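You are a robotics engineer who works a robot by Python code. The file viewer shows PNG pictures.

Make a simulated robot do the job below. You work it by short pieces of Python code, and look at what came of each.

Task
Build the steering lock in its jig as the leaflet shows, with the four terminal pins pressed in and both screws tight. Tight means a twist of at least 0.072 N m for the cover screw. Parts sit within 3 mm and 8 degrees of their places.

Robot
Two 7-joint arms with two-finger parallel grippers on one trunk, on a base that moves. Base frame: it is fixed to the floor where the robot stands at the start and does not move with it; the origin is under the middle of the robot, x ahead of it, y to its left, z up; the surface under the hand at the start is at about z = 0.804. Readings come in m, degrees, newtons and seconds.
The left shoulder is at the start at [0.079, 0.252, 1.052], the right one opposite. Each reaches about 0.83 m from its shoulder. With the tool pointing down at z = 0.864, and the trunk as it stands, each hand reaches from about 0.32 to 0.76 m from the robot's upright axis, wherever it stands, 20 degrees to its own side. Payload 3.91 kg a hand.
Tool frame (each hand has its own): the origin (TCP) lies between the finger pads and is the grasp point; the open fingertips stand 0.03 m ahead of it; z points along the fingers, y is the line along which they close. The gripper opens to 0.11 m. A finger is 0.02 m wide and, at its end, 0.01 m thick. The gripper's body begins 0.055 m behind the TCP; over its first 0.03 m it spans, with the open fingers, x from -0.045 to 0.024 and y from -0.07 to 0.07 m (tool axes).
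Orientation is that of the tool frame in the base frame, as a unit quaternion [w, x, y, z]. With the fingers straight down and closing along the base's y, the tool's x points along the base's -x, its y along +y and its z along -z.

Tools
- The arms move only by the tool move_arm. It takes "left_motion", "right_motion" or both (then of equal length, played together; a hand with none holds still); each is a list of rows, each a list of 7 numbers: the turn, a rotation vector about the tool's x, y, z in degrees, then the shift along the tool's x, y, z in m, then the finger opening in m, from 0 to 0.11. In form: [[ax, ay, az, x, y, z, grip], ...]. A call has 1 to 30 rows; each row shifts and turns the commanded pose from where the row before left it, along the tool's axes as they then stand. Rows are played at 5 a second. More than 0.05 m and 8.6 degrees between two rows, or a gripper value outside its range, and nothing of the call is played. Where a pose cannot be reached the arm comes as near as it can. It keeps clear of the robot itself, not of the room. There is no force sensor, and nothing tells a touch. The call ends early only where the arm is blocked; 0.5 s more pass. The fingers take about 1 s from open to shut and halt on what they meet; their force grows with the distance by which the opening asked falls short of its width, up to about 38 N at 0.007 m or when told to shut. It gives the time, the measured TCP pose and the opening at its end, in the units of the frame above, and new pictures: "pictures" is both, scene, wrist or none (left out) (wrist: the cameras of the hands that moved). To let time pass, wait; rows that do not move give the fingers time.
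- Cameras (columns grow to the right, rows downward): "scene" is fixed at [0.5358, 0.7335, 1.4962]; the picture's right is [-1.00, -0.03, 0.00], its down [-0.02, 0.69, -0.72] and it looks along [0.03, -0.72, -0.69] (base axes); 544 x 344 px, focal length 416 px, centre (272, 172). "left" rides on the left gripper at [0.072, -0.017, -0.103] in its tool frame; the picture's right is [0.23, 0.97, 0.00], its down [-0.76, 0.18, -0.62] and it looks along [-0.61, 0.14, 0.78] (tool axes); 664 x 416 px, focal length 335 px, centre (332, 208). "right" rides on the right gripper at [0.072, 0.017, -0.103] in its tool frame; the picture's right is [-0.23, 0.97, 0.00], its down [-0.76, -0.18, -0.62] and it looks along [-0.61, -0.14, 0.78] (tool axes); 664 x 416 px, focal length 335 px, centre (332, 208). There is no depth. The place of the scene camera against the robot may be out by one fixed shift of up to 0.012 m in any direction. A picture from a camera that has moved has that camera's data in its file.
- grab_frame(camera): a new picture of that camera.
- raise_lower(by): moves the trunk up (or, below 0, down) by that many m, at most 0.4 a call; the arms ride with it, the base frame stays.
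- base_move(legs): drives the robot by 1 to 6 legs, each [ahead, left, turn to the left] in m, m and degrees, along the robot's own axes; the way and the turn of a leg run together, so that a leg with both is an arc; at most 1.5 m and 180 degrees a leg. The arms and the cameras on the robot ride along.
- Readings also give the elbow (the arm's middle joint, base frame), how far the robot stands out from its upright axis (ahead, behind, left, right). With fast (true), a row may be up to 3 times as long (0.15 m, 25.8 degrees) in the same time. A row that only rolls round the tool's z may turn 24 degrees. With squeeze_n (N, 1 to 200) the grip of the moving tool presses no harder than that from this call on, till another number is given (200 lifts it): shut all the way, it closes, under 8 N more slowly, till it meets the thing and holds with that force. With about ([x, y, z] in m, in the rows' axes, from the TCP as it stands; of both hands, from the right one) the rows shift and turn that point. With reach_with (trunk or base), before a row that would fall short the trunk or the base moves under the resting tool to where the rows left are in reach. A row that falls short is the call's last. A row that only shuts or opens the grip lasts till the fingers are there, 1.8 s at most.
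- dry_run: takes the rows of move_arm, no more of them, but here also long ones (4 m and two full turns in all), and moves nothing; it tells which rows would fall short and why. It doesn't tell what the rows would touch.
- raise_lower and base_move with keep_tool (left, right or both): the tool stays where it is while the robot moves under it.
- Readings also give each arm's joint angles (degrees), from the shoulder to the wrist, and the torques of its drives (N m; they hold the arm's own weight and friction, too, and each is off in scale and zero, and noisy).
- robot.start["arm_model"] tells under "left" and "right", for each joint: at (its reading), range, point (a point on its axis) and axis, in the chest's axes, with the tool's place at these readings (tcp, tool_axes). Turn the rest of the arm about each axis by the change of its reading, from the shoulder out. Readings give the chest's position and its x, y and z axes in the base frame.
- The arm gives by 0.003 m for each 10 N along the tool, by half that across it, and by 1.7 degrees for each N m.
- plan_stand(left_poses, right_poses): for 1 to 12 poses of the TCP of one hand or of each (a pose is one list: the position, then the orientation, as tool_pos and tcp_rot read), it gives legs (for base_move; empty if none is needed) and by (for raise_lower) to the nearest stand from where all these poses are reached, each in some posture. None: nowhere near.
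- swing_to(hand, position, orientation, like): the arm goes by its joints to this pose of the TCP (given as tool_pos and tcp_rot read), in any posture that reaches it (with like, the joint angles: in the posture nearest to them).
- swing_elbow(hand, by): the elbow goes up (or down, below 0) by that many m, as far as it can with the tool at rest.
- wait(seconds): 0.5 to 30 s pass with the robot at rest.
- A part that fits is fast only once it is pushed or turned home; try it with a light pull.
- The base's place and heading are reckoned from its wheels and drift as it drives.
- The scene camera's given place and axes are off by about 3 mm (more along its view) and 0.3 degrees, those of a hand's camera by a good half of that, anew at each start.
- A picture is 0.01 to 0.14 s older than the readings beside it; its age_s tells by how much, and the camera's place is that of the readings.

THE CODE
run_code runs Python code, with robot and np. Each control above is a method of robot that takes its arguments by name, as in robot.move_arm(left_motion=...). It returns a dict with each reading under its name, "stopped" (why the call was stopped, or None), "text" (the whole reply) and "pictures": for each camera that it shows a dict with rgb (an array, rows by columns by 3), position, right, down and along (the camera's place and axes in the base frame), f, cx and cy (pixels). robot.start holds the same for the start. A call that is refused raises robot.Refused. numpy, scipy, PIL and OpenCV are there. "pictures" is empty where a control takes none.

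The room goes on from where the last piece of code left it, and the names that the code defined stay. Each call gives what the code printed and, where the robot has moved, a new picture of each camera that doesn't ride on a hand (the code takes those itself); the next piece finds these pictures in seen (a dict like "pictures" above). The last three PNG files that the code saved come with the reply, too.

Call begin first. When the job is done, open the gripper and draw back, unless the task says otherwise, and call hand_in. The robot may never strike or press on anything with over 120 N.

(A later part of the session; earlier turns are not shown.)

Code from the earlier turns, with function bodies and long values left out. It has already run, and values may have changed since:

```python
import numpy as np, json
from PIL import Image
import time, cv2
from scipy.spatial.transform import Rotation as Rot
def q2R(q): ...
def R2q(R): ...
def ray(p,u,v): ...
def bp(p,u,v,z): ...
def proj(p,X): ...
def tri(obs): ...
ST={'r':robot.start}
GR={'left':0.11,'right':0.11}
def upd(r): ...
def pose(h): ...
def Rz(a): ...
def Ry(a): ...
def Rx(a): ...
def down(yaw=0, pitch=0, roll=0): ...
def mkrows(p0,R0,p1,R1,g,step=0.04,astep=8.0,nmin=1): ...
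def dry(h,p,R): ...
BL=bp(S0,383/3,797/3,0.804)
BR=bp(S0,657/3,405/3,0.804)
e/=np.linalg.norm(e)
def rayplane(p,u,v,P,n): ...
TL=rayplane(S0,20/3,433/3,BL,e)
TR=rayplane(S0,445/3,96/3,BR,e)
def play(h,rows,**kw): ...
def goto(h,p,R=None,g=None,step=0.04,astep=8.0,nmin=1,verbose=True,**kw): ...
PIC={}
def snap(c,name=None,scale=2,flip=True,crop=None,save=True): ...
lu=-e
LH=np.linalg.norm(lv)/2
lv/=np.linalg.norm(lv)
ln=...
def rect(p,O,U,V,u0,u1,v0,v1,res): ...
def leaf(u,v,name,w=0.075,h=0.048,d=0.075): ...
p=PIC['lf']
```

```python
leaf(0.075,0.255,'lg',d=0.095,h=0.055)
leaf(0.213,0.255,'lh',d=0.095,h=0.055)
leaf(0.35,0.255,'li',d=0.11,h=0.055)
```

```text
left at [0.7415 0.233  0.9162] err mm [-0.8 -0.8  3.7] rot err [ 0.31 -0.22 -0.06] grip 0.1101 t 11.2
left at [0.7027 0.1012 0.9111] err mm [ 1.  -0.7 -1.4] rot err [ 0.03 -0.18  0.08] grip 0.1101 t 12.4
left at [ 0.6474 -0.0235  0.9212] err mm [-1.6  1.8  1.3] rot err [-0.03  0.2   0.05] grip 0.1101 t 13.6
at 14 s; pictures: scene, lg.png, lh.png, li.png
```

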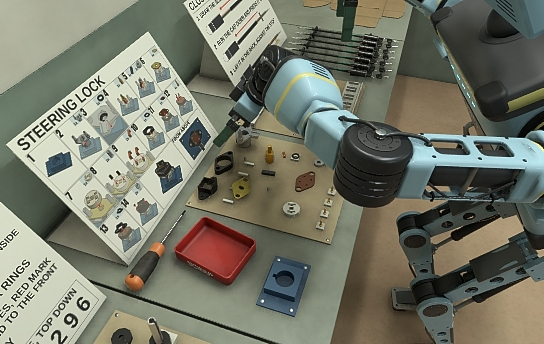

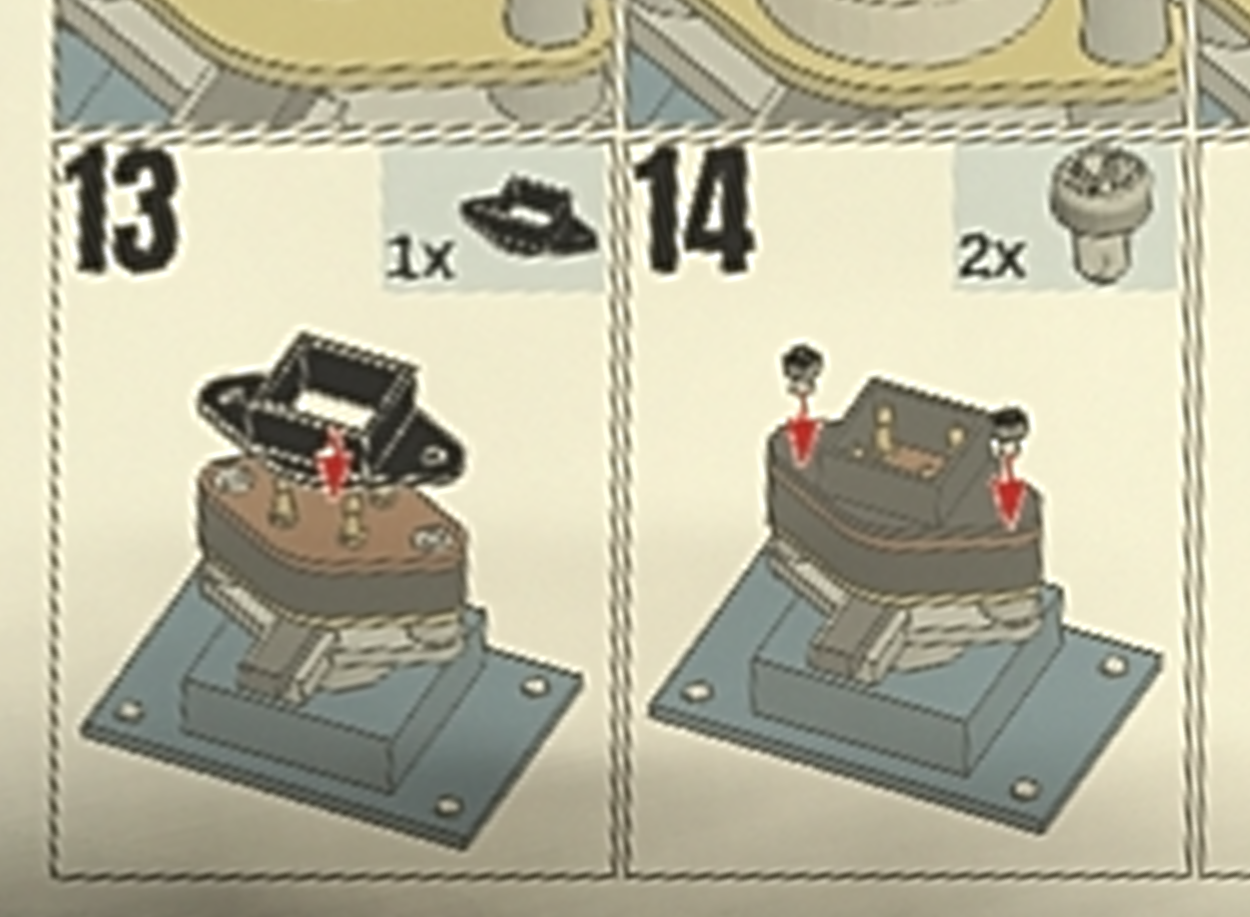

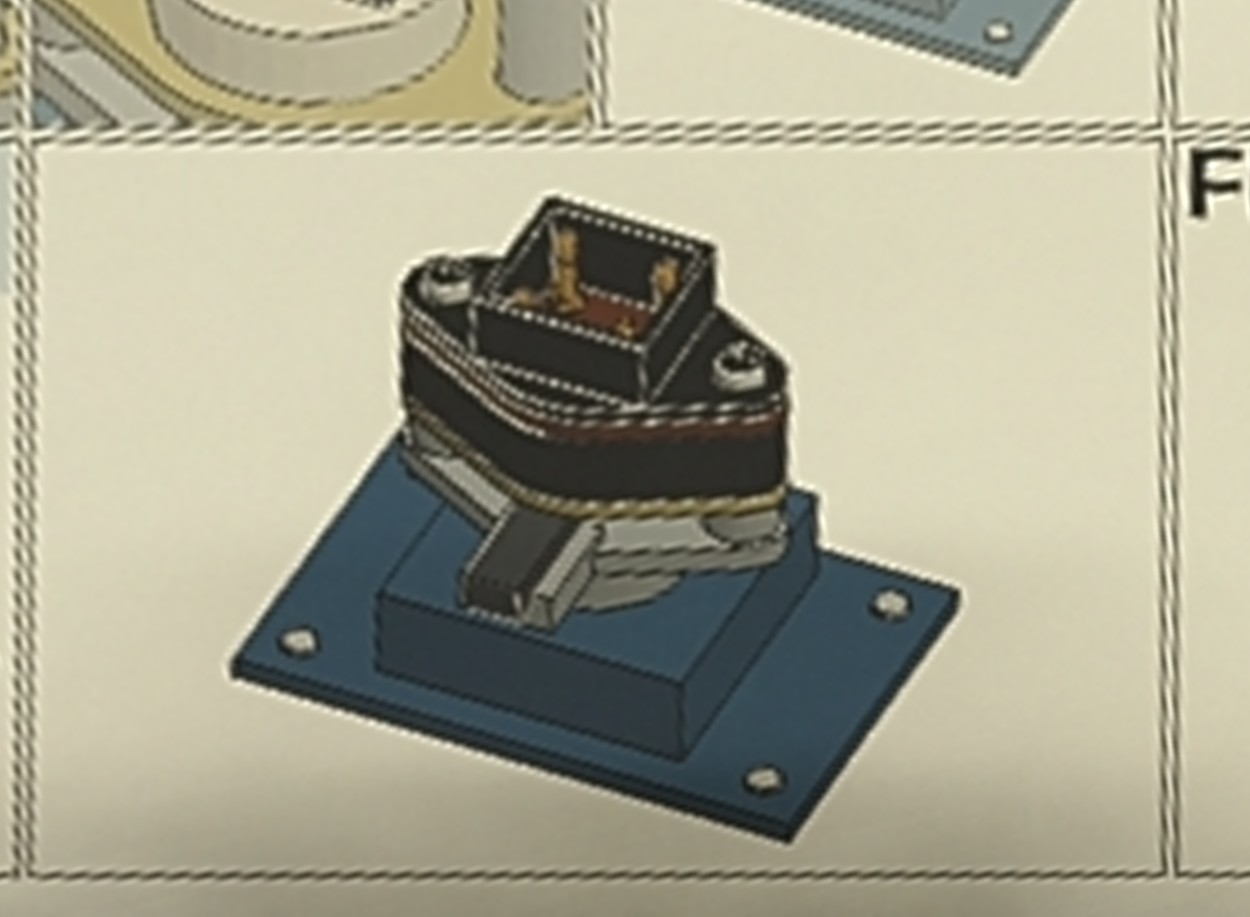

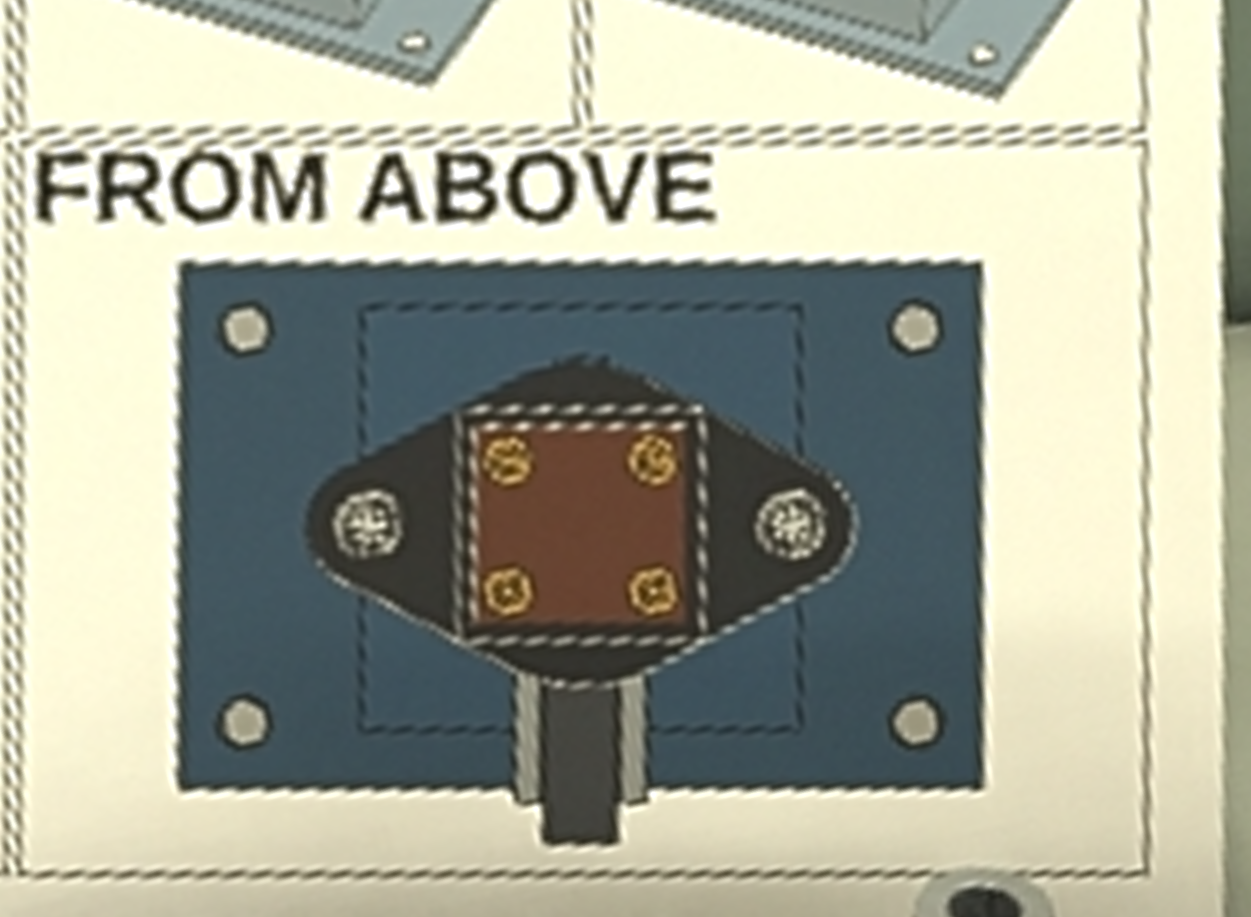

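```python
goto('left',[0.64,-0.02,1.03],down(-17,36))
goto('left',[0.70,-0.05,1.05],down(-22,42))
p=snap('left','lc3',save=False);Image.fromarray(rect(p,TL,lu,lv,0.275,0.425,0.04,0.135,0.00012)).save('lc3.png')
goto('left',[0.60,0.03,1.0],down(-17,0))
snap('left','b1')
goto('left',[0.48,0.07,1.0],down(-17,0))
snap('left','b2')
```

```text
left at [ 0.6409 -0.017   1.0297] err mm [ 0.9  3.  -0.3] rot err [-0.03  0.2   0.05] grip 0.1101 t 14.7
left at [ 0.7002 -0.0523  1.0484] err mm [ 0.2 -2.3 -1.6] rot err [-0.09 -0.17 -0.39] grip 0.1101 t 15.5
left at [0.5991 0.0297 1.0007] err mm [-0.9 -0.3  0.7] rot err [-0.1   0.13  0.09] grip 0.1101 t 17.3
left at [0.4793 0.0684 0.9981] err mm [-0.7 -1.6 -1.9] rot err [-0.02 -0.11  0.09] grip 0.1101 t 18.5
at 18 s; pictures: scene, lc3.png, b1.png, b2.png
```

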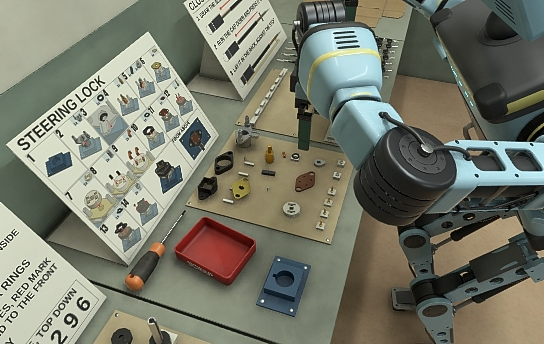

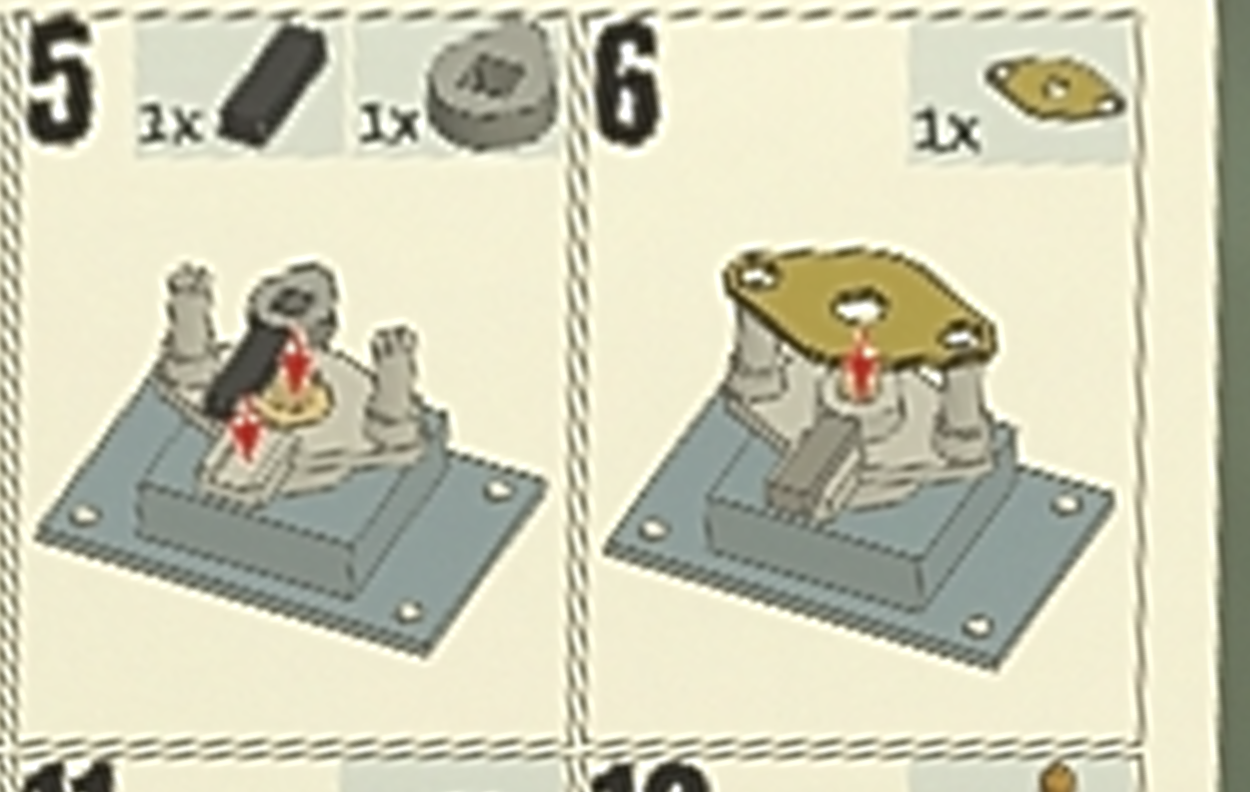

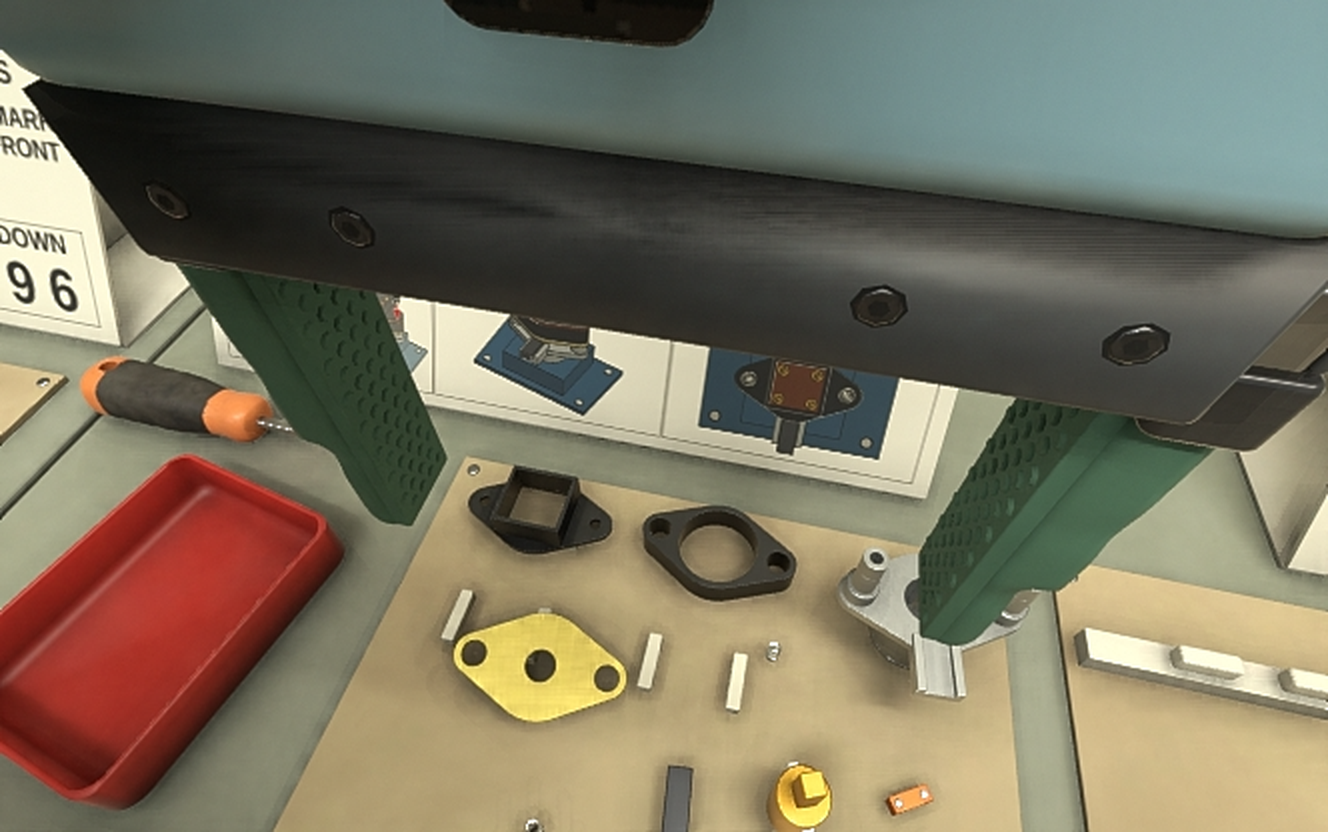

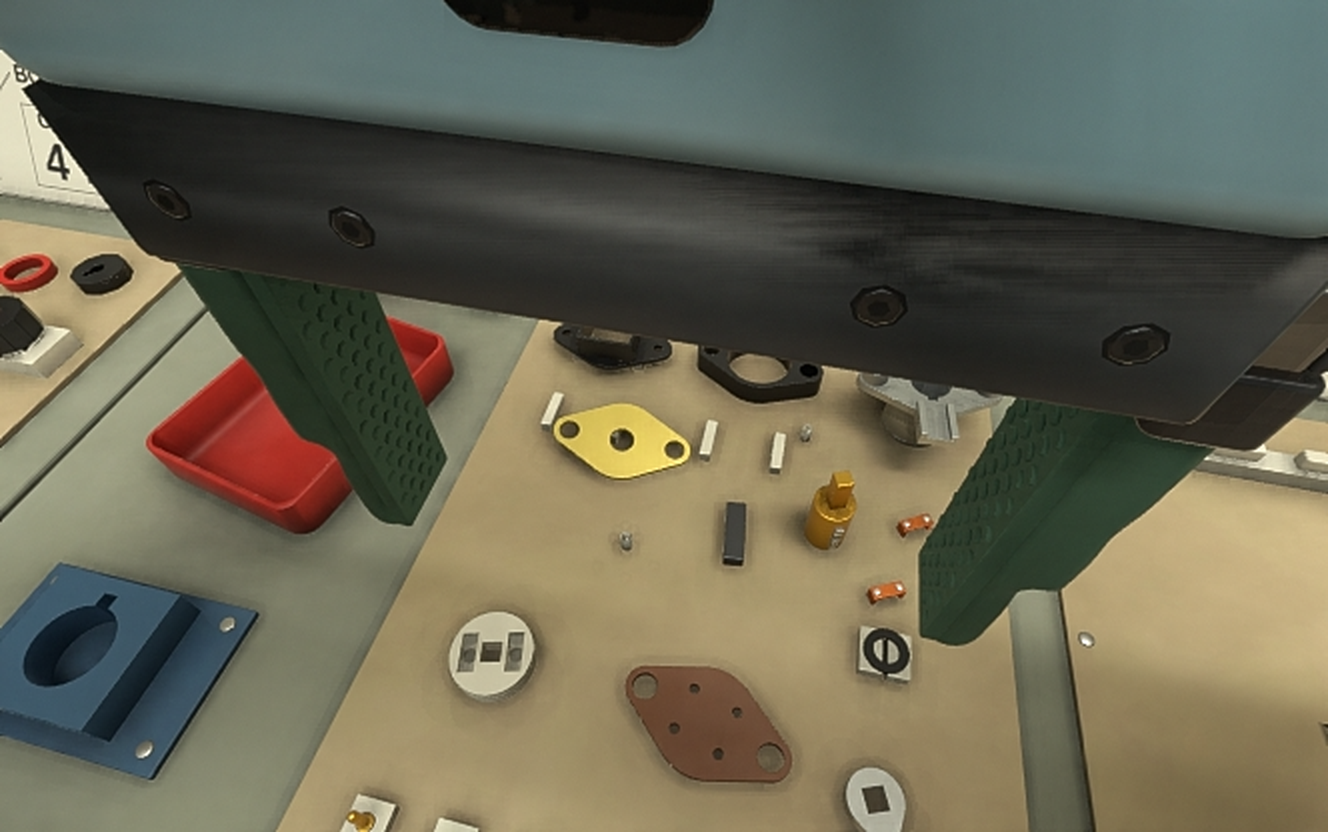

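```python
def camT(p):
    return np.array(p['position'],float),np.stack([p['right'],p['down'],p['along']],1)
def rep(r,h='left'):
    p=r['pictures'][h];t,Rc=camT(p)
    print(r['t'],r[h+'_tool_pos'],r[h+'_tcp_rot'],'cam',t,np.round(Rot.from_matrix(Rc).as_euler('xyz',degrees=True),3),r['chest position'])
for i in range(3):
    r=upd(robot.move_arm(left_motion=[[0,0,0,0,0,0,0.11]],pictures='wrist'));rep(r)
for i in range(5):
    r=upd(robot.move_arm(left_motion=[[0,0,0,0.0005,0,0,0.11]],pictures='wrist'));rep(r)
for i in range(5):
    r=upd(robot.move_arm(left_motion=[[0,0,0,-0.0005,0,0,0.11]],pictures='wrist'));rep(r)
for i in range(2):
    r=upd(robot.move_arm(left_motion=[[0,0,0,0,0.03,0,0.11]],pictures='wrist'));rep(r)
    r=upd(robot.move_arm(left_motion=[[0,0,0,0,-0.03,0,0.11]],pictures='wrist'));rep(r)
r=upd(robot.wait(seconds=1));print(r['left_tool_pos'])
r=robot.grab_frame(camera='left');print(r.keys());print(r['text'])
```

```text
18.8 [0.4794, 0.0684, 0.9985] [0.0, 0.147, 0.989, 0.001] cam [0.4048 0.0713 1.1031] [141.266  -0.071  86.342] [0.0633, 0.0003, 1.0593]
19.1 [0.4795, 0.0684, 0.9983] [0.0, 0.147, 0.989, 0.001] cam [0.405  0.0712 1.1029] [141.279  -0.067  86.328] [0.0634, 0.0002, 1.0593]
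19.4 [0.4796, 0.0684, 0.9982] [0.0, 0.147, 0.989, 0.0] cam [0.405  0.0712 1.1028] [141.287  -0.065  86.338] [0.0634, 0.0002, 1.0593]
20.1 [0.4781, 0.0679, 0.9989] [0.0, 0.147, 0.989, 0.0] cam [0.4049 0.0722 1.1036] [141.264  -0.052  86.289] [0.0633, 0.0002, 1.0593]
20.3 [0.4783, 0.0679, 0.9987] [0.0, 0.147, 0.989, 0.0] cam [0.4051 0.0722 1.1034] [141.276  -0.052  86.291] [0.0634, 0.0002, 1.0593]
20.7 [0.4793, 0.0678, 1.0001] [0.0, 0.147, 0.989, 0.0] cam [0.4046 0.072  1.1031] [141.39    0.033  86.336] [0.0634, 0.0002, 1.0593]
21.1 [0.4782, 0.0691, 1.0004] [0.0, 0.147, 0.989, 0.0] cam [0.4027 0.0723 1.1035] [141.29   -0.167  86.233] [0.0634, 0.0002, 1.0593]
21.4 [0.4782, 0.0691, 1.0005] [0.0, 0.147, 0.989, 0.0] cam [0.4027 0.0723 1.1036] [141.288  -0.16   86.227] [0.0634, 0.0002, 1.0593]
21.9 [0.4773, 0.0704, 1.0001] [0.0, 0.147, 0.989, 0.0] cam [0.4039 0.0744 1.1023] [141.412   0.019  86.302] [0.0634, 0.0002, 1.0593]
22.6 [0.4788, 0.0691, 0.9996] [0.0, 0.147, 0.989, 0.0] cam [0.4045 0.0732 1.1042] [141.417  -0.038  86.222] [0.0634, 0.0002, 1.0593]
23.1 [0.4805, 0.0687, 0.9993] [0.0, 0.147, 0.989, 0.0] cam [0.4068 0.0738 1.1028] [141.307  -0.063  86.256] [0.0634, 0.0002, 1.0593]
23.5 [0.4792, 0.0678, 0.9996] [0.0, 0.147, 0.989, 0.001] cam [0.4047 0.0713 1.1037] [141.363  -0.016  86.216] [0.0634, 0.0002, 1.0593]
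24.2 [0.4808, 0.0681, 1.001] [0.0, 0.147, 0.989, 0.0] cam [0.4055 0.0723 1.104 ] [141.386   0.043  86.249] [0.0634, 0.0002, 1.0593]
24.9 [0.4893, 0.0975, 1.0026] [0.001, 0.147, 0.989, -0.001] cam [0.4156 0.1028 1.1064] [141.287   0.177  86.253] [0.0633, 0.0004, 1.0593]
25.5 [0.4799, 0.0696, 1.0013] [0.001, 0.147, 0.989, 0.001] cam [0.4045 0.0725 1.1061] [141.35   -0.075  86.305] [0.0633, -0.0, 1.0593]
26.1 [0.4862, 0.0989, 1.0014] [0.001, 0.147, 0.989, 0.0] cam [0.4124 0.1034 1.103 ] [141.374   0.023  86.252] [0.0618, 0.0003, 1.0587]
26.7 [0.4798, 0.0674, 1.0004] [0.001, 0.148, 0.989, 0.001] cam [0.4042 0.0728 1.1034] [141.411  -0.094  86.242] [0.0627, -0.0008, 1.0585]
[0.479, 0.0692, 1.0011]
dict_keys(['stopped', 'text', 'taken', 'pictures'])
taken
at 28 s; pictures: scene
```

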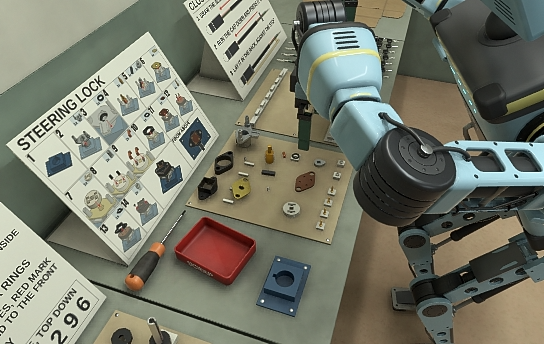

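```python
def snap(c,name=None,scale=2,flip=True,crop=None,save=True):
    r=robot.grab_frame(camera=c);p=dict(r['pictures'][c])
    if c!='scene':
        p['tp'],p['tR']=pose(c);p['hand']=c;p['grip']=ST['r'][c+'_grip_width']
    name=name or c
    PIC[name]=p
    if save:
        im=Image.fromarray(p['rgb'])
        if crop: im=im.crop(crop)
        if flip and c!='scene': im=im.rotate(180)
        im.resize((int(im.width*scale),int(im.height*scale)),Image.LANCZOS).save(name+'.png')
    return p
goto('left',[0.52,0.30,0.98],down(-17,0))
goto('left',[0.52,0.303,0.89],down(-17,0))
snap('left','j0')
goto('left',[0.52,0.303,0.92],down(-17,0),g=0.0,nmin=6)
snap('left','j1')
```

```text
left at [0.5206 0.2981 0.9805] err mm [ 0.6 -1.9  0.5] rot err [-0.02 -0.11 -0.02] grip 0.1101 t 29.3
left at [0.5191 0.3051 0.8884] err mm [-0.9  2.1 -1.6] rot err [ 0.34 -0.05  0.09] grip 0.1101 t 30.5
left at [0.5199 0.3012 0.9215] err mm [-0.1 -1.8  1.5] rot err [-0.24 -0.08  0.09] grip 0.0001 t 32.1
at 32 s; pictures: scene, j0.png, j1.png
```

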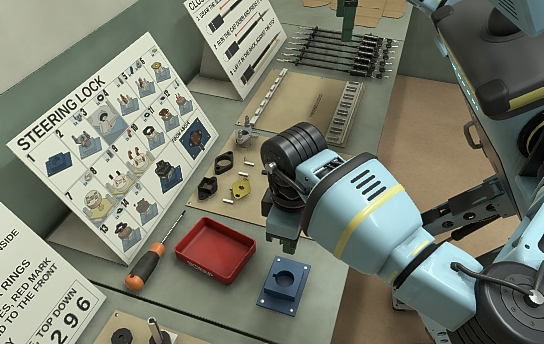

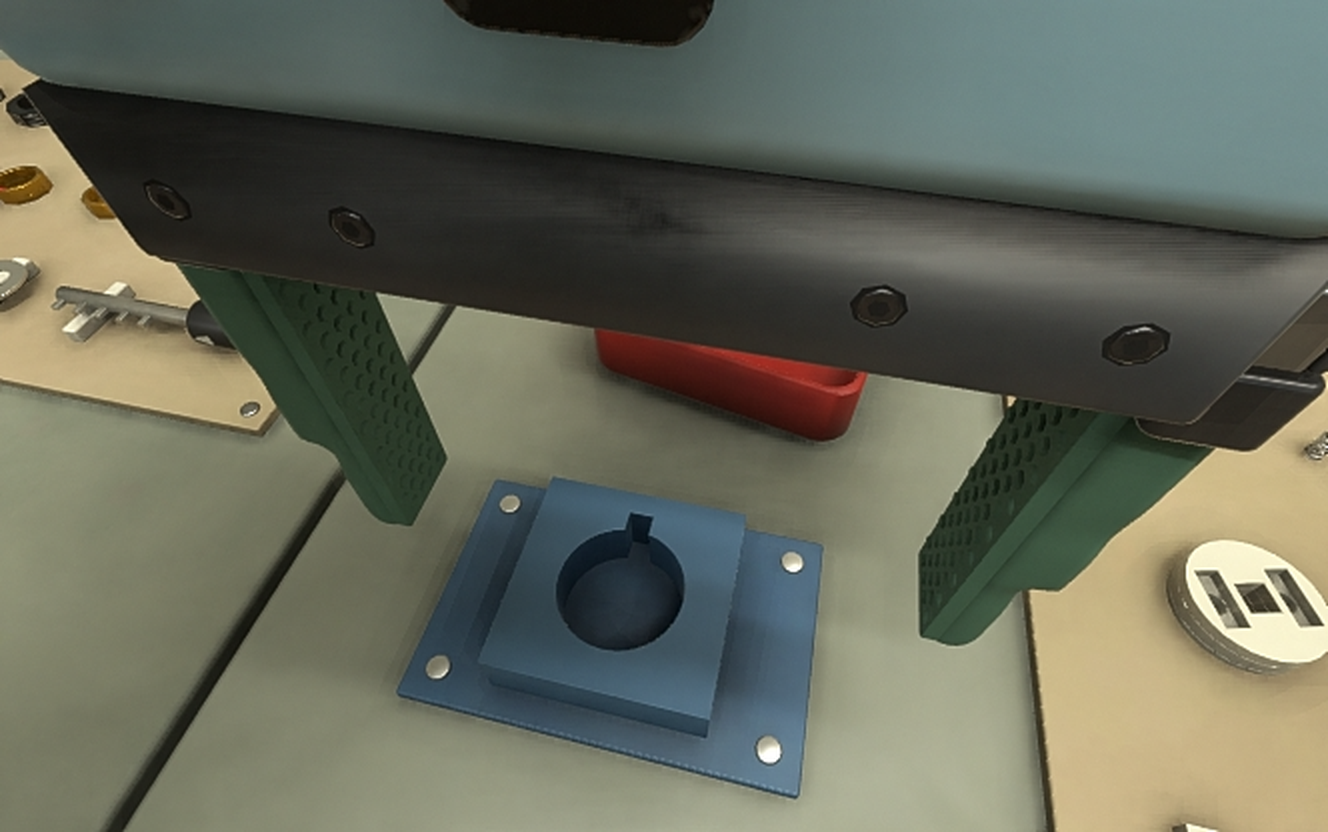

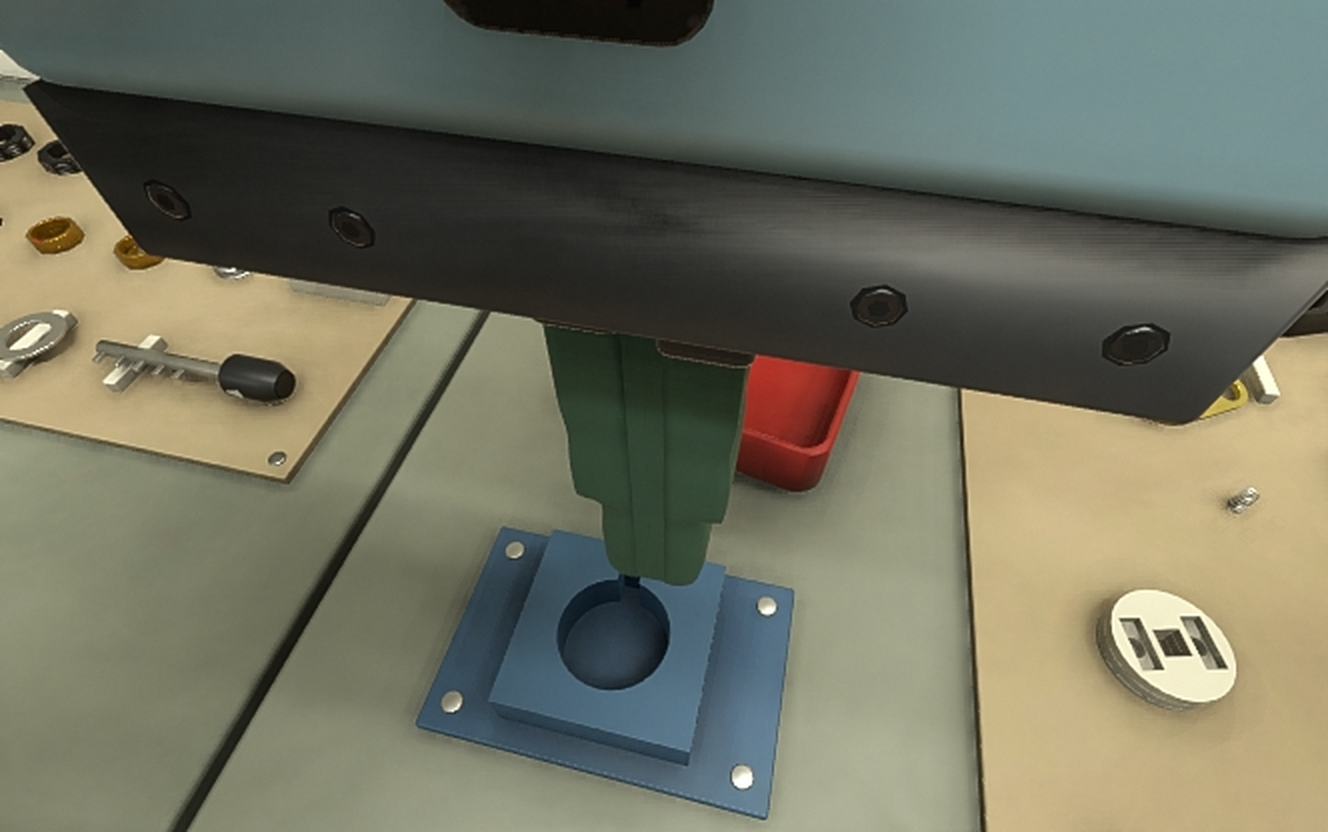

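```python
CMD={h:pose(h) for h in ['left','right']}
LOG=[]
def goto(h,p,R=None,g=None,step=0.04,astep=8.0,nmin=1,verbose=True,hold=0,**kw):
    p0,R0=CMD[h]
    p=np.array(p,float)
    if R is None:R=R0
    if g is not None:GR[h]=g
    rows=mkrows(p0,R0,p,R,GR[h],step,astep,nmin)+[[0,0,0,0,0,0,GR[h]]]*hold
    r=play(h,rows,**kw)
    p1,R1=pose(h)
    er=np.degrees(Rot.from_matrix(R1@R.T).as_rotvec())
    CMD[h]=(p,R)
    LOG.append((h,p,R,p1,R1,r['t']))
    bad=np.linalg.norm(p1-p)>0.006 or np.linalg.norm(er)>2
    if verbose or bad: print(h,'at',p1,'err mm',np.round((p1-p)*1000,1),'rot err',np.round(er,2),'grip',r[h+'_grip_width'],'t',r['t'])
    if bad or r['stopped']:
        print('!!! OFF TARGET');print(r['text'][:600]);CMD[h]=(p1,R1);raise RuntimeError('off target')
    return r
goto('left',[0.52,0.303,0.92],down(-17,0),g=0.11,nmin=6)
J=np.array([0.526,0.302,0.82])
views=[(-17,0,0,0.10),(-17,20,0,0.10),(-17,-15,0,0.10),(-17,0,20,0.10),(-17,0,-20,0.10),(20,0,0,0.09),(55,0,0,0.09),(-50,0,0,0.09),(-85,0,0,0.09),(-107,0,0,0.11),(-60,15,0,0.14),(-17,0,0,0.18)]
CAL=[]
for i,(y,pt,rl,d) in enumerate(views):
    R=down(y,pt,rl)
    p=J-R@np.array([-0.005,0,d-0.015])
    goto('left',p,R,hold=1)
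    snap('left','c%d'%i,save=False);PIC['c%d'%i]['cmd']=CMD['left'];CAL.append('c%d'%i)
    print(ST['r']['left_joint angles'])
W=Image.new('RGB',(664*3,260*4))
for i,n in enumerate(CAL): W.paste(Image.fromarray(PIC[n]['rgb'][:260]),(664*(i%3),260*(i//3)))
W.save('m.png')
```

```text
left at [0.5216 0.3033 0.9203] err mm [1.6 0.3 0.3] rot err [0.16 0.32 0.09] grip 0.1098 t 34.6
left at [0.5214 0.3047 0.9065] err mm [0.2 1.2 1.5] rot err [0.16 0.32 0.09] grip 0.1098 t 35.3
[121.7, 55.0, -81.6, 102.1, 91.2, -97.8, 30.2]
left at [0.4935 0.3147 0.8984] err mm [-0.2  2.8  0.2] rot err [-0.19  0.46 -0.11] grip 0.1098 t 36.5
[116.5, 70.1, -78.3, 121.9, 80.2, -79.7, 35.0]
left at [0.5418 0.2991 0.9019] err mm [-0.6  2.1 -1.5] rot err [ 0.14  0.44 -0.06] grip 0.1098 t 38.1
[123.3, 43.7, -86.6, 84.3, 96.7, -108.1, 24.7]
left at [0.5115 0.2779 0.9002] err mm [-1.2  2.2  0.3] rot err [-0.08  0.   -0.17] grip 0.1098 t 39.4
[128.9, 47.0, -93.2, 110.0, 80.0, -103.8, 44.0]
left at [0.5313 0.3326 0.9003] err mm [1.6 1.3 0.4] rot err [-0.13  0.09  0.17] grip 0.1098 t 41.0
[119.6, 59.8, -81.8, 90.6, 108.0, -90.6, 14.9]
left at [0.521  0.3017 0.8962] err mm [-0.3  1.4  1.2] rot err [-0.27  0.19  0.04] grip 0.1098 t 42.7
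[125.2, 55.0, -88.2, 102.5, 92.5, -93.6, 67.5]
left at [0.523  0.2987 0.8944] err mm [-0.1  0.8 -0.6] rot err [0.1  0.31 0.03] grip 0.1098 t 44.2
[125.7, 54.4, -88.8, 102.1, 92.7, -93.6, 102.8]
left at [0.5231 0.3074 0.8944] err mm [ 0.3  1.6 -0.6] rot err [ 0.05  0.1  -0.16] grip 0.1098 t 47.6
[126.8, 55.6, -88.8, 102.2, 93.0, -93.9, -3.5]
left at [0.5253 0.3081 0.8957] err mm [-0.3  1.1  0.7] rot err [ 0.    0.   -0.38] grip 0.1098 t 49.1
[126.9, 55.4, -88.5, 101.6, 93.1, -94.1, -38.9]
left at [0.5267 0.3083 0.9136] err mm [-0.8  1.5 -1.4] rot err [0.09 0.07 0.01] grip 0.1098 t 50.3
[127.5, 54.8, -86.2, 100.6, 93.9, -96.9, -60.9]
left at [0.5063 0.3342 0.9389] err mm [-1.1 -0.  -0.5] rot err [ 0.11  0.34 -0.04] grip 0.1098 t 52.3
[127.8, 67.5, -83.2, 106.9, 100.3, -86.4, -19.7]
left at [0.5205 0.3044 0.9851] err mm [-0.7  0.9  0.1] rot err [0.15 0.21 0.2 ] grip 0.1098 t 54.1
[136.2, 53.1, -86.1, 98.5, 100.1, -103.3, 29.9]
at 54 s; pictures: scene, m.png
```

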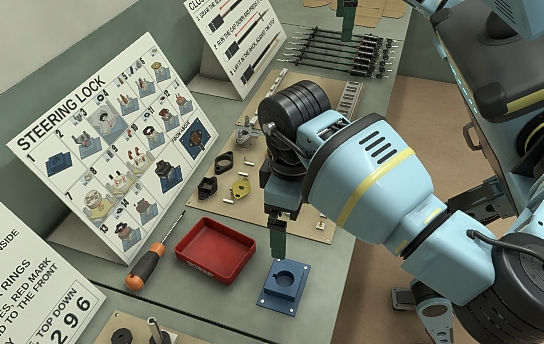

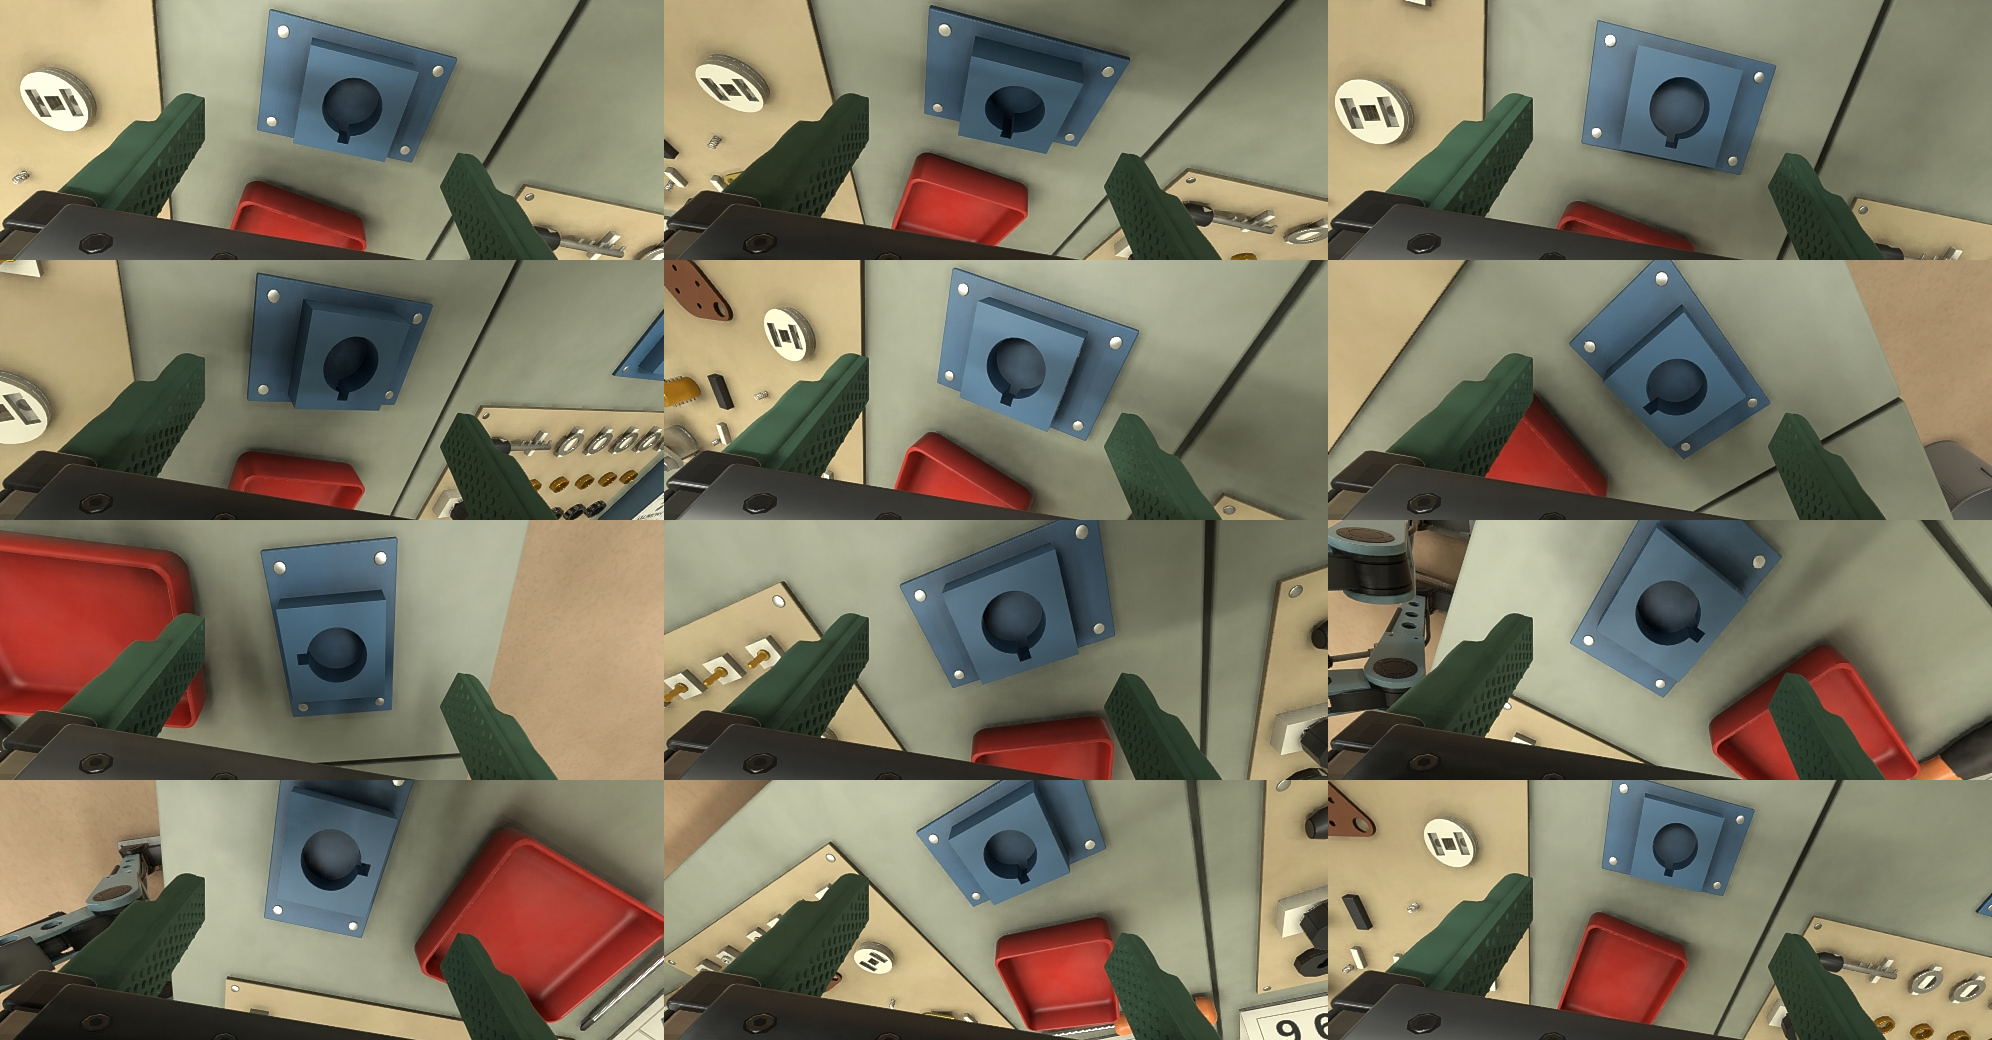

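```python
from scipy import ndimage as ndi, optimize as opt
def blob(p,uv,rad=11):
    im=p['rgb'].astype(float)
    u,v=int(uv[0]),int(uv[1])
    if u<rad or v<rad-3 or u>664-rad: return None
    v0=max(0,v-rad)
    w=im[v0:v+rad+1,u-rad:u+rad+1]
    s=w[...,0]-0.62*w[...,2]   # grey against blue
    m=s>18
    lab,n=ndi.label(m)
    if n==0: return None
    best=None
    for k in range(1,n+1):
        ys,xs=np.nonzero(lab==k)
        if len(ys)<15 or ys.min()==0 or xs.min()==0 or ys.max()==m.shape[0]-1 or xs.max()==m.shape[1]-1: continue
        ys,xs=np.nonzero(ndi.binary_fill_holes(lab==k))
        c=np.array([xs.mean()+u-rad+0.5,ys.mean()+v0+0.5])
        if best is None or np.linalg.norm(c-uv)<np.linalg.norm(best-uv): best=c
    return best
init=[[0.5391,0.2602],[0.4863,0.2768],[0.514,0.3667],[0.5667,0.3503]]
pt0={'c0':[(271,121),(283,32),(438,71),(405,150)],'c1':[(273,107),(280,30),(444,72),(406,137)],'c2':[(268,133),(282,40),(431,77),(404,161)],'c3':[(263,130),(273,36),(417,58),(389,135)],'c4':[(285,116),(299,29),(451,83),(414,165)]}
SCR=[]
for k in range(4):
    X,res=tri([(PIC[n],*pt0[n][k]) for n in pt0]);print(X,res);SCR.append(X)
SCR=np.array(SCR)
OBS={}
for n in CAL+['j0','j1']:
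    OBS[n]=[blob(PIC[n],proj(PIC[n],X)) for X in SCR]
for k in range(4):
    X,res=tri([(PIC[n],*OBS[n][k]) for n in OBS if OBS[n][k] is not None]);print(X,len(res),np.array(res).std(0));SCR[k]=X
print([np.linalg.norm(SCR[i]-SCR[(i+1)%4]) for i in range(4)],SCR.mean(0))
cor={'blk':[{'c0':(293,144),'c1':(295,134),'c3':(295,148),'c4':(297,127)},{'c0':(309,50),'c1':(307,58),'c3':(311,53),'c4':(315,38)}]}
for c in cor['blk']: print(tri([(PIC[n],*c[n]) for n in c]))
print(tri([(PIC[n],*c) for n,c in {'c0':(352,105),'c1':(351,109),'c3':(351,105),'c4':(352,108),'c6':(337,135),'c9':(331,80)}.items()]))
```

```text
[0.5351 0.264  0.8046] [array([-0.3,  0.1]), array([-0.8, -0.3]), array([-0.1,  0.1]), array([0.7, 0.3]), array([ 0.6, -0.2])]
[0.4836 0.2799 0.8056] [array([-0.5, -1.1]), array([-1. , -1.5]), array([-0.3,  1. ]), array([2.1, 0.9]), array([0. , 0.4])]
[0.5104 0.3672 0.8053] [array([-0.3, -0.6]), array([-0.3, -1.5]), array([-1.2,  0.7]), array([1.8, 1.7]), array([ 0.6, -0.6])]
[0.5619 0.3517 0.8044] [array([-0.2, -0.3]), array([-0.6, -0.9]), array([-0.3, -0. ]), array([0.9, 0.7]), array([0.3, 0.4])]
[0.5364 0.2642 0.8032] 10 [1.0062 0.8509]
[0.485  0.28   0.8024] 6 [0.5802 1.4201]
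[0.5122 0.3681 0.8016] 10 [1.6776 1.3927]
[0.564  0.3524 0.8019] 11 [1.4384 0.8542]
[np.float64(0.05376729895361364), np.float64(0.09215037263808139), np.float64(0.05412632510323292), np.float64(0.09244254021408523)] [0.5244 0.3162 0.8023]
(array([0.5394, 0.2797, 0.8237]), [array([ 0.2, -4.7]), array([-2.1, -1.1]), array([ 2.3, -1.5]), array([-1.4,  6.6])])
(array([0.489 , 0.295 , 0.8215]), [array([ 0.6, -3.5]), array([-1.4, -2.1]), array([ 1.9, -0.2]), array([-1.4,  5.3])])
(array([0.526 , 0.316 , 0.8148]), [array([-0.3,  3.3]), array([-0.1, -3.5]), array([-2.7,  1.4]), array([3.5, 3.1]), array([1.6, 1.9]), array([-3.4,  2.9])])
at 54 s; pictures: none, as the robot has not moved
```

```python
lib=r'''
import numpy as np, cv2
from scipy import ndimage as ndi, optimize as opt
from scipy.spatial.transform import Rotation as Rot
from PIL import Image, ImageDraw
F=334.7;CX=332.;CY=208.
def T4(p=(0,0,0),R=None):
    T=np.eye(4);T[:3,3]=p
    if R is not None:T[:3,:3]=R
    return T
def inv(T):
    o=np.eye(4);o[:3,:3]=T[:3,:3].T;o[:3,3]=-T[:3,:3].T@T[:3,3];return o
def ap(T,X): return np.asarray(X,float)@T[:3,:3].T+T[:3,3]
def d6(x): return T4(np.array(x[:3])*1e-3,Rot.from_rotvec(np.radians(x[3:6])).as_matrix())
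def to6(T): return np.r_[T[:3,3]*1e3,np.degrees(Rot.from_matrix(T[:3,:3]).as_rotvec())]
def ortho(R):
    u,s,v=np.linalg.svd(R);return u@v
def camT4(p): return T4(p['position'],ortho(np.stack([p['right'],p['down'],p['along']],1)))
def pj(Tc,X,f=None):
    f=f or F
    Y=ap(inv(Tc),X);return np.stack([CX+f*Y[...,0]/Y[...,2],CY+f*Y[...,1]/Y[...,2]],-1)
def unproj(Tc,uv,z=None,plane=None):
    uv=np.asarray(uv,float)
    d=np.stack([(uv[...,0]-CX)/F,(uv[...,1]-CY)/F,np.ones_like(uv[...,0])],-1)@Tc[:3,:3].T
    o=Tc[:3,3]
    P,n=((0,0,z),(0,0,1.)) if plane is None else plane
    s=((np.array(P)-o)@np.array(n))/(d@np.array(n))
    return o+d*s[...,None]
# curves in mm -> arrays (N,2,3) in m: point and a neighbour along the tangent
def seg(a,b,n,m=0.08):
    a=np.array(a,float);b=np.array(b,float);s=np.linspace(m,1-m,n)[:,None]
    P=a+(b-a)*s;t=(b-a)/np.linalg.norm(b-a)
    return np.stack([P,P+0.1*t],1)*1e-3
def circ(cx,cy,z,r,n,a0=0,a1=360):
    a=np.radians(np.linspace(a0,a1,n,endpoint=(a1-a0)<360))
    P=np.stack([cx+r*np.cos(a),cy+r*np.sin(a),np.full(n,z,float)],1);t=np.stack([-np.sin(a),np.cos(a),0*a],1)
    return np.stack([P,P+0.1*t],1)*1e-3
def rectc(x0,x1,y0,y1,z,nx,ny,m=0.08):
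    return np.concatenate([seg((x0,y0,z),(x1,y0,z),nx,m),seg((x1,y0,z),(x1,y1,z),ny,m),seg((x1,y1,z),(x0,y1,z),nx,m),seg((x0,y1,z),(x0,y0,z),ny,m)])
def cat(*a): return np.concatenate(a)
def sample(im,uv):
    uv=(uv-0.5).astype(np.float32)
    return cv2.remap(im,uv[...,0],uv[...,1],cv2.INTER_CUBIC,borderMode=cv2.BORDER_REPLICATE)
def find_edges(rgb,uv,nrm,rng,thr=4.0,pol=None,sq=False):
    im=rgb.astype(np.float32)
    if sq: im=np.sqrt(im)*12
    s=np.arange(-rng-1.5,rng+1.51,0.125);tg=np.stack([-nrm[:,1],nrm[:,0]],1)
    pr=0
    for k,w in ((-1,.3),(0,.4),(1,.3)): pr=pr+w*sample(im,uv[:,None]+s[None,:,None]*nrm[:,None]+k*tg[:,None]*0.8)
    g=ndi.gaussian_filter1d(pr,4,axis=1,order=1)*8
    m=np.sqrt((g**2).mean(-1))
    if pol is not None:
        sg=g.mean(-1)*np.asarray(pol).reshape(-1,1); m=np.where(sg>=0,m,0)
    pk=np.zeros_like(m,bool);pk[:,1:-1]=(m[:,1:-1]>=m[:,:-2])&(m[:,1:-1]>m[:,2:]);pk&=(np.abs(s)<=rng)[None]
    sc=np.where(pk,m*np.exp(-0.5*(s/(rng*0.9))**2),0)
    i=sc.argmax(1);j=np.arange(len(i));i=np.clip(i,1,len(s)-2)
    a,b,c=m[j,i-1],m[j,i],m[j,i+1];den=a-2*b+c
    off=s[i]+0.125*np.where(den<-1e-9,0.5*(a-c)/np.minimum(den,-1e-9),0)
    ok=(sc[j,i]>0)&(b>thr)
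    return off,ok,b
def inbox(T,x0,x1,y0,y1,z0,z1):
    Ti=inv(T)
    def f(X):
        Y=ap(Ti,X)*1e3;return (Y[...,0]>x0)&(Y[...,0]<x1)&(Y[...,1]>y0)&(Y[...,1]<y1)&(Y[...,2]>z0)&(Y[...,2]<z1)
    return f
def incyl(T,cx,cy,r,z0,z1):
    Ti=inv(T)
    def f(X):
        Y=ap(Ti,X)*1e3;return (np.hypot(Y[...,0]-cx,Y[...,1]-cy)<r)&(Y[...,2]>z0)&(Y[...,2]<z1)
    return f
def hand_occ(Tt,grip,m=1.5):
    g=grip*500
    o=[inbox(Tt,-46,27,-75,75,-90,-50)]
    for s in (1,-1):
        o.append(inbox(Tt,-10-m,10+m,*sorted([s*(g-m),s*(g+10+m)]),0,30+m))
        o.append(inbox(Tt,-12-m,12+m,*sorted([s*(g-m),s*(g+17+m)]),-60,12))
    return o
def visible(Tc,P,occ):
    uv=pj(Tc,P);ok=(uv[:,0]>3)&(uv[:,0]<661)&(uv[:,1]>3)&(uv[:,1]<413)&(ap(inv(Tc),P)[:,2]>0.02)
    if occ:
        d=Tc[:3,3]-P;L=np.linalg.norm(d,axis=1);d/=L[:,None]
        s=np.minimum(np.r_[np.arange(0.0008,0.06,0.0008),np.arange(0.06,0.35,0.002)][None,:],L[:,None]-0.02)
        X=P[:,None]+s[...,None]*d[:,None]
        for f in occ: ok&=~f(X).any(1)
    return ok
def fit(x0,views,model,rngs=(4,2.5,1.5,1.0),prior=None,thr=4.0,fs=0.25,sq=False,verbose=True):
    """model(x,i)->(Tc,curves(N,2,3) in world[,pol]); views: list of dict(rgb,occ) ; occ may be callable(x)"""
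    x=np.array(x0,float)
    for rng in rngs:
        ms=[]
        for i,v in enumerate(views):
            o=model(x,i);Tc,C=o[:2];pol=o[2] if len(o)>2 else None
            occ=v.get('occ');occ=occ(x) if callable(occ) else occ
            ok=visible(Tc,C[:,0],occ)
            uv=pj(Tc,C[:,0]);t=pj(Tc,C[:,1])-uv;t/=np.linalg.norm(t,axis=1)[:,None]+1e-12
            n=np.stack([t[:,1],-t[:,0]],1)
            off,ok2,st=find_edges(v['rgb'],uv,n,rng,thr,pol,sq)
            if 'mask' in v: ok&=v['mask'](uv)
            ok&=ok2
            ms.append((ok,(uv+off[:,None]*n)[ok],n[ok],np.minimum(1,st[ok]/10.)))
        def res(x,raw=False):
            r=[]
            for i,(ok,q,n,w) in enumerate(ms):
                Tc,C=model(x,i)[:2];r.append(((pj(Tc,C[ok,0])-q)*n).sum(1)*(1 if raw else w))
            if raw: return r
            r=np.concatenate(r);sc=max(fs,rng*0.25)
            r=np.sign(r)*sc*np.sqrt(np.log1p((r/sc)**2))/0.3
            return r if prior is None else np.r_[r,prior(x)]
        s=opt.least_squares(res,x,method='lm' if len(res(x))>=len(x) else 'trf',diff_step=None,x_scale=1.0,max_nfev=40*len(x));x=s.x
    rr=res(x,True);al=np.concatenate(rr)
    try: sd=np.sqrt(np.diag(np.linalg.inv(s.jac.T@s.jac)))
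    except Exception: sd=x*np.nan
    info=dict(n=[len(a) for a in rr],mad=float(np.median(np.abs(al))*1.48) if len(al) else 9,sd=sd,ms=ms,rr=rr)
    if verbose: print('fit n',info['n'],'mad %.2f'%info['mad'])
    return x,info
def overlay(rgb,pts,box=None,scale=5,flip=True,cols=((255,0,0),(0,255,255),(255,255,0),(255,0,255)),gamma=1.0,pad=12,rad=1.2):
    if box is None:
        a=np.concatenate([q.reshape(-1,2) for q in pts]);box=(int(a[:,0].min())-pad,int(a[:,1].min())-pad,int(a[:,0].max())+pad,int(a[:,1].max())+pad)
    box=(max(0,int(box[0])),max(0,int(box[1])),min(rgb.shape[1],int(box[2])),min(rgb.shape[0],int(box[3])))
    if gamma!=1: rgb=(255*(rgb/255.)**gamma).astype(np.uint8)
    im=Image.fromarray(rgb).crop(box);im=im.resize((int(im.width*scale),int(im.height*scale)),Image.BICUBIC)
    d=ImageDraw.Draw(im)
    for k,q in enumerate(pts):
        for u,v in np.asarray(q).reshape(-1,2):
            x=(u-box[0])*scale;y=(v-box[1])*scale;d.ellipse([x-rad,y-rad,x+rad,y+rad],fill=cols[k%len(cols)])
    return im.rotate(180) if flip else im
def tile(ims,name,nc=None):
    nc=nc or len(ims);w=max(i.width for i in ims);h=max(i.height for i in ims);nr=-(-len(ims)//nc)
    W=Image.new('RGB',(w*nc,h*nr))
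    for k,i in enumerate(ims):W.paste(i,(w*(k%nc),h*(k//nc)))
    W.save(name if name.endswith('.png') else name+'.png')
'''
open('vl.py','w').write(lib);exec(lib)
TJ=T4([0.5244,0.3162,0.820],Rz(-16.7))
# jig params: plate half x, half y, plate top z, block half x, half y, hole r, screw x, screw y, screw r, screw z
JP=np.array([37,55,-17.5,29,30,15,27,46,3.3,-17.0])
def jig_curves(q,hole=True,screws=True):
    c=[rectc(-q[0],q[0],-q[1],q[1],q[2],16,24,0.04),rectc(-q[3],q[3],-q[4],q[4],0,16,16,0.05)]
    if hole:c.append(circ(0,0,0,q[5],30,20,340))
    if screws:c+=[circ(a*q[6],b*q[7],q[9],q[8],10) for a in(1,-1) for b in(1,-1)]
    return cat(*c)
p=PIC['c0'];
ims=[overlay(PIC[n]['rgb'],[pj(camT4(PIC[n]),ap(TJ,jig_curves(JP)[:,0]))],scale=4) for n in ['c0','c1']]
tile(ims,'m')
```

```text
at 54 s; pictures: m.png
```

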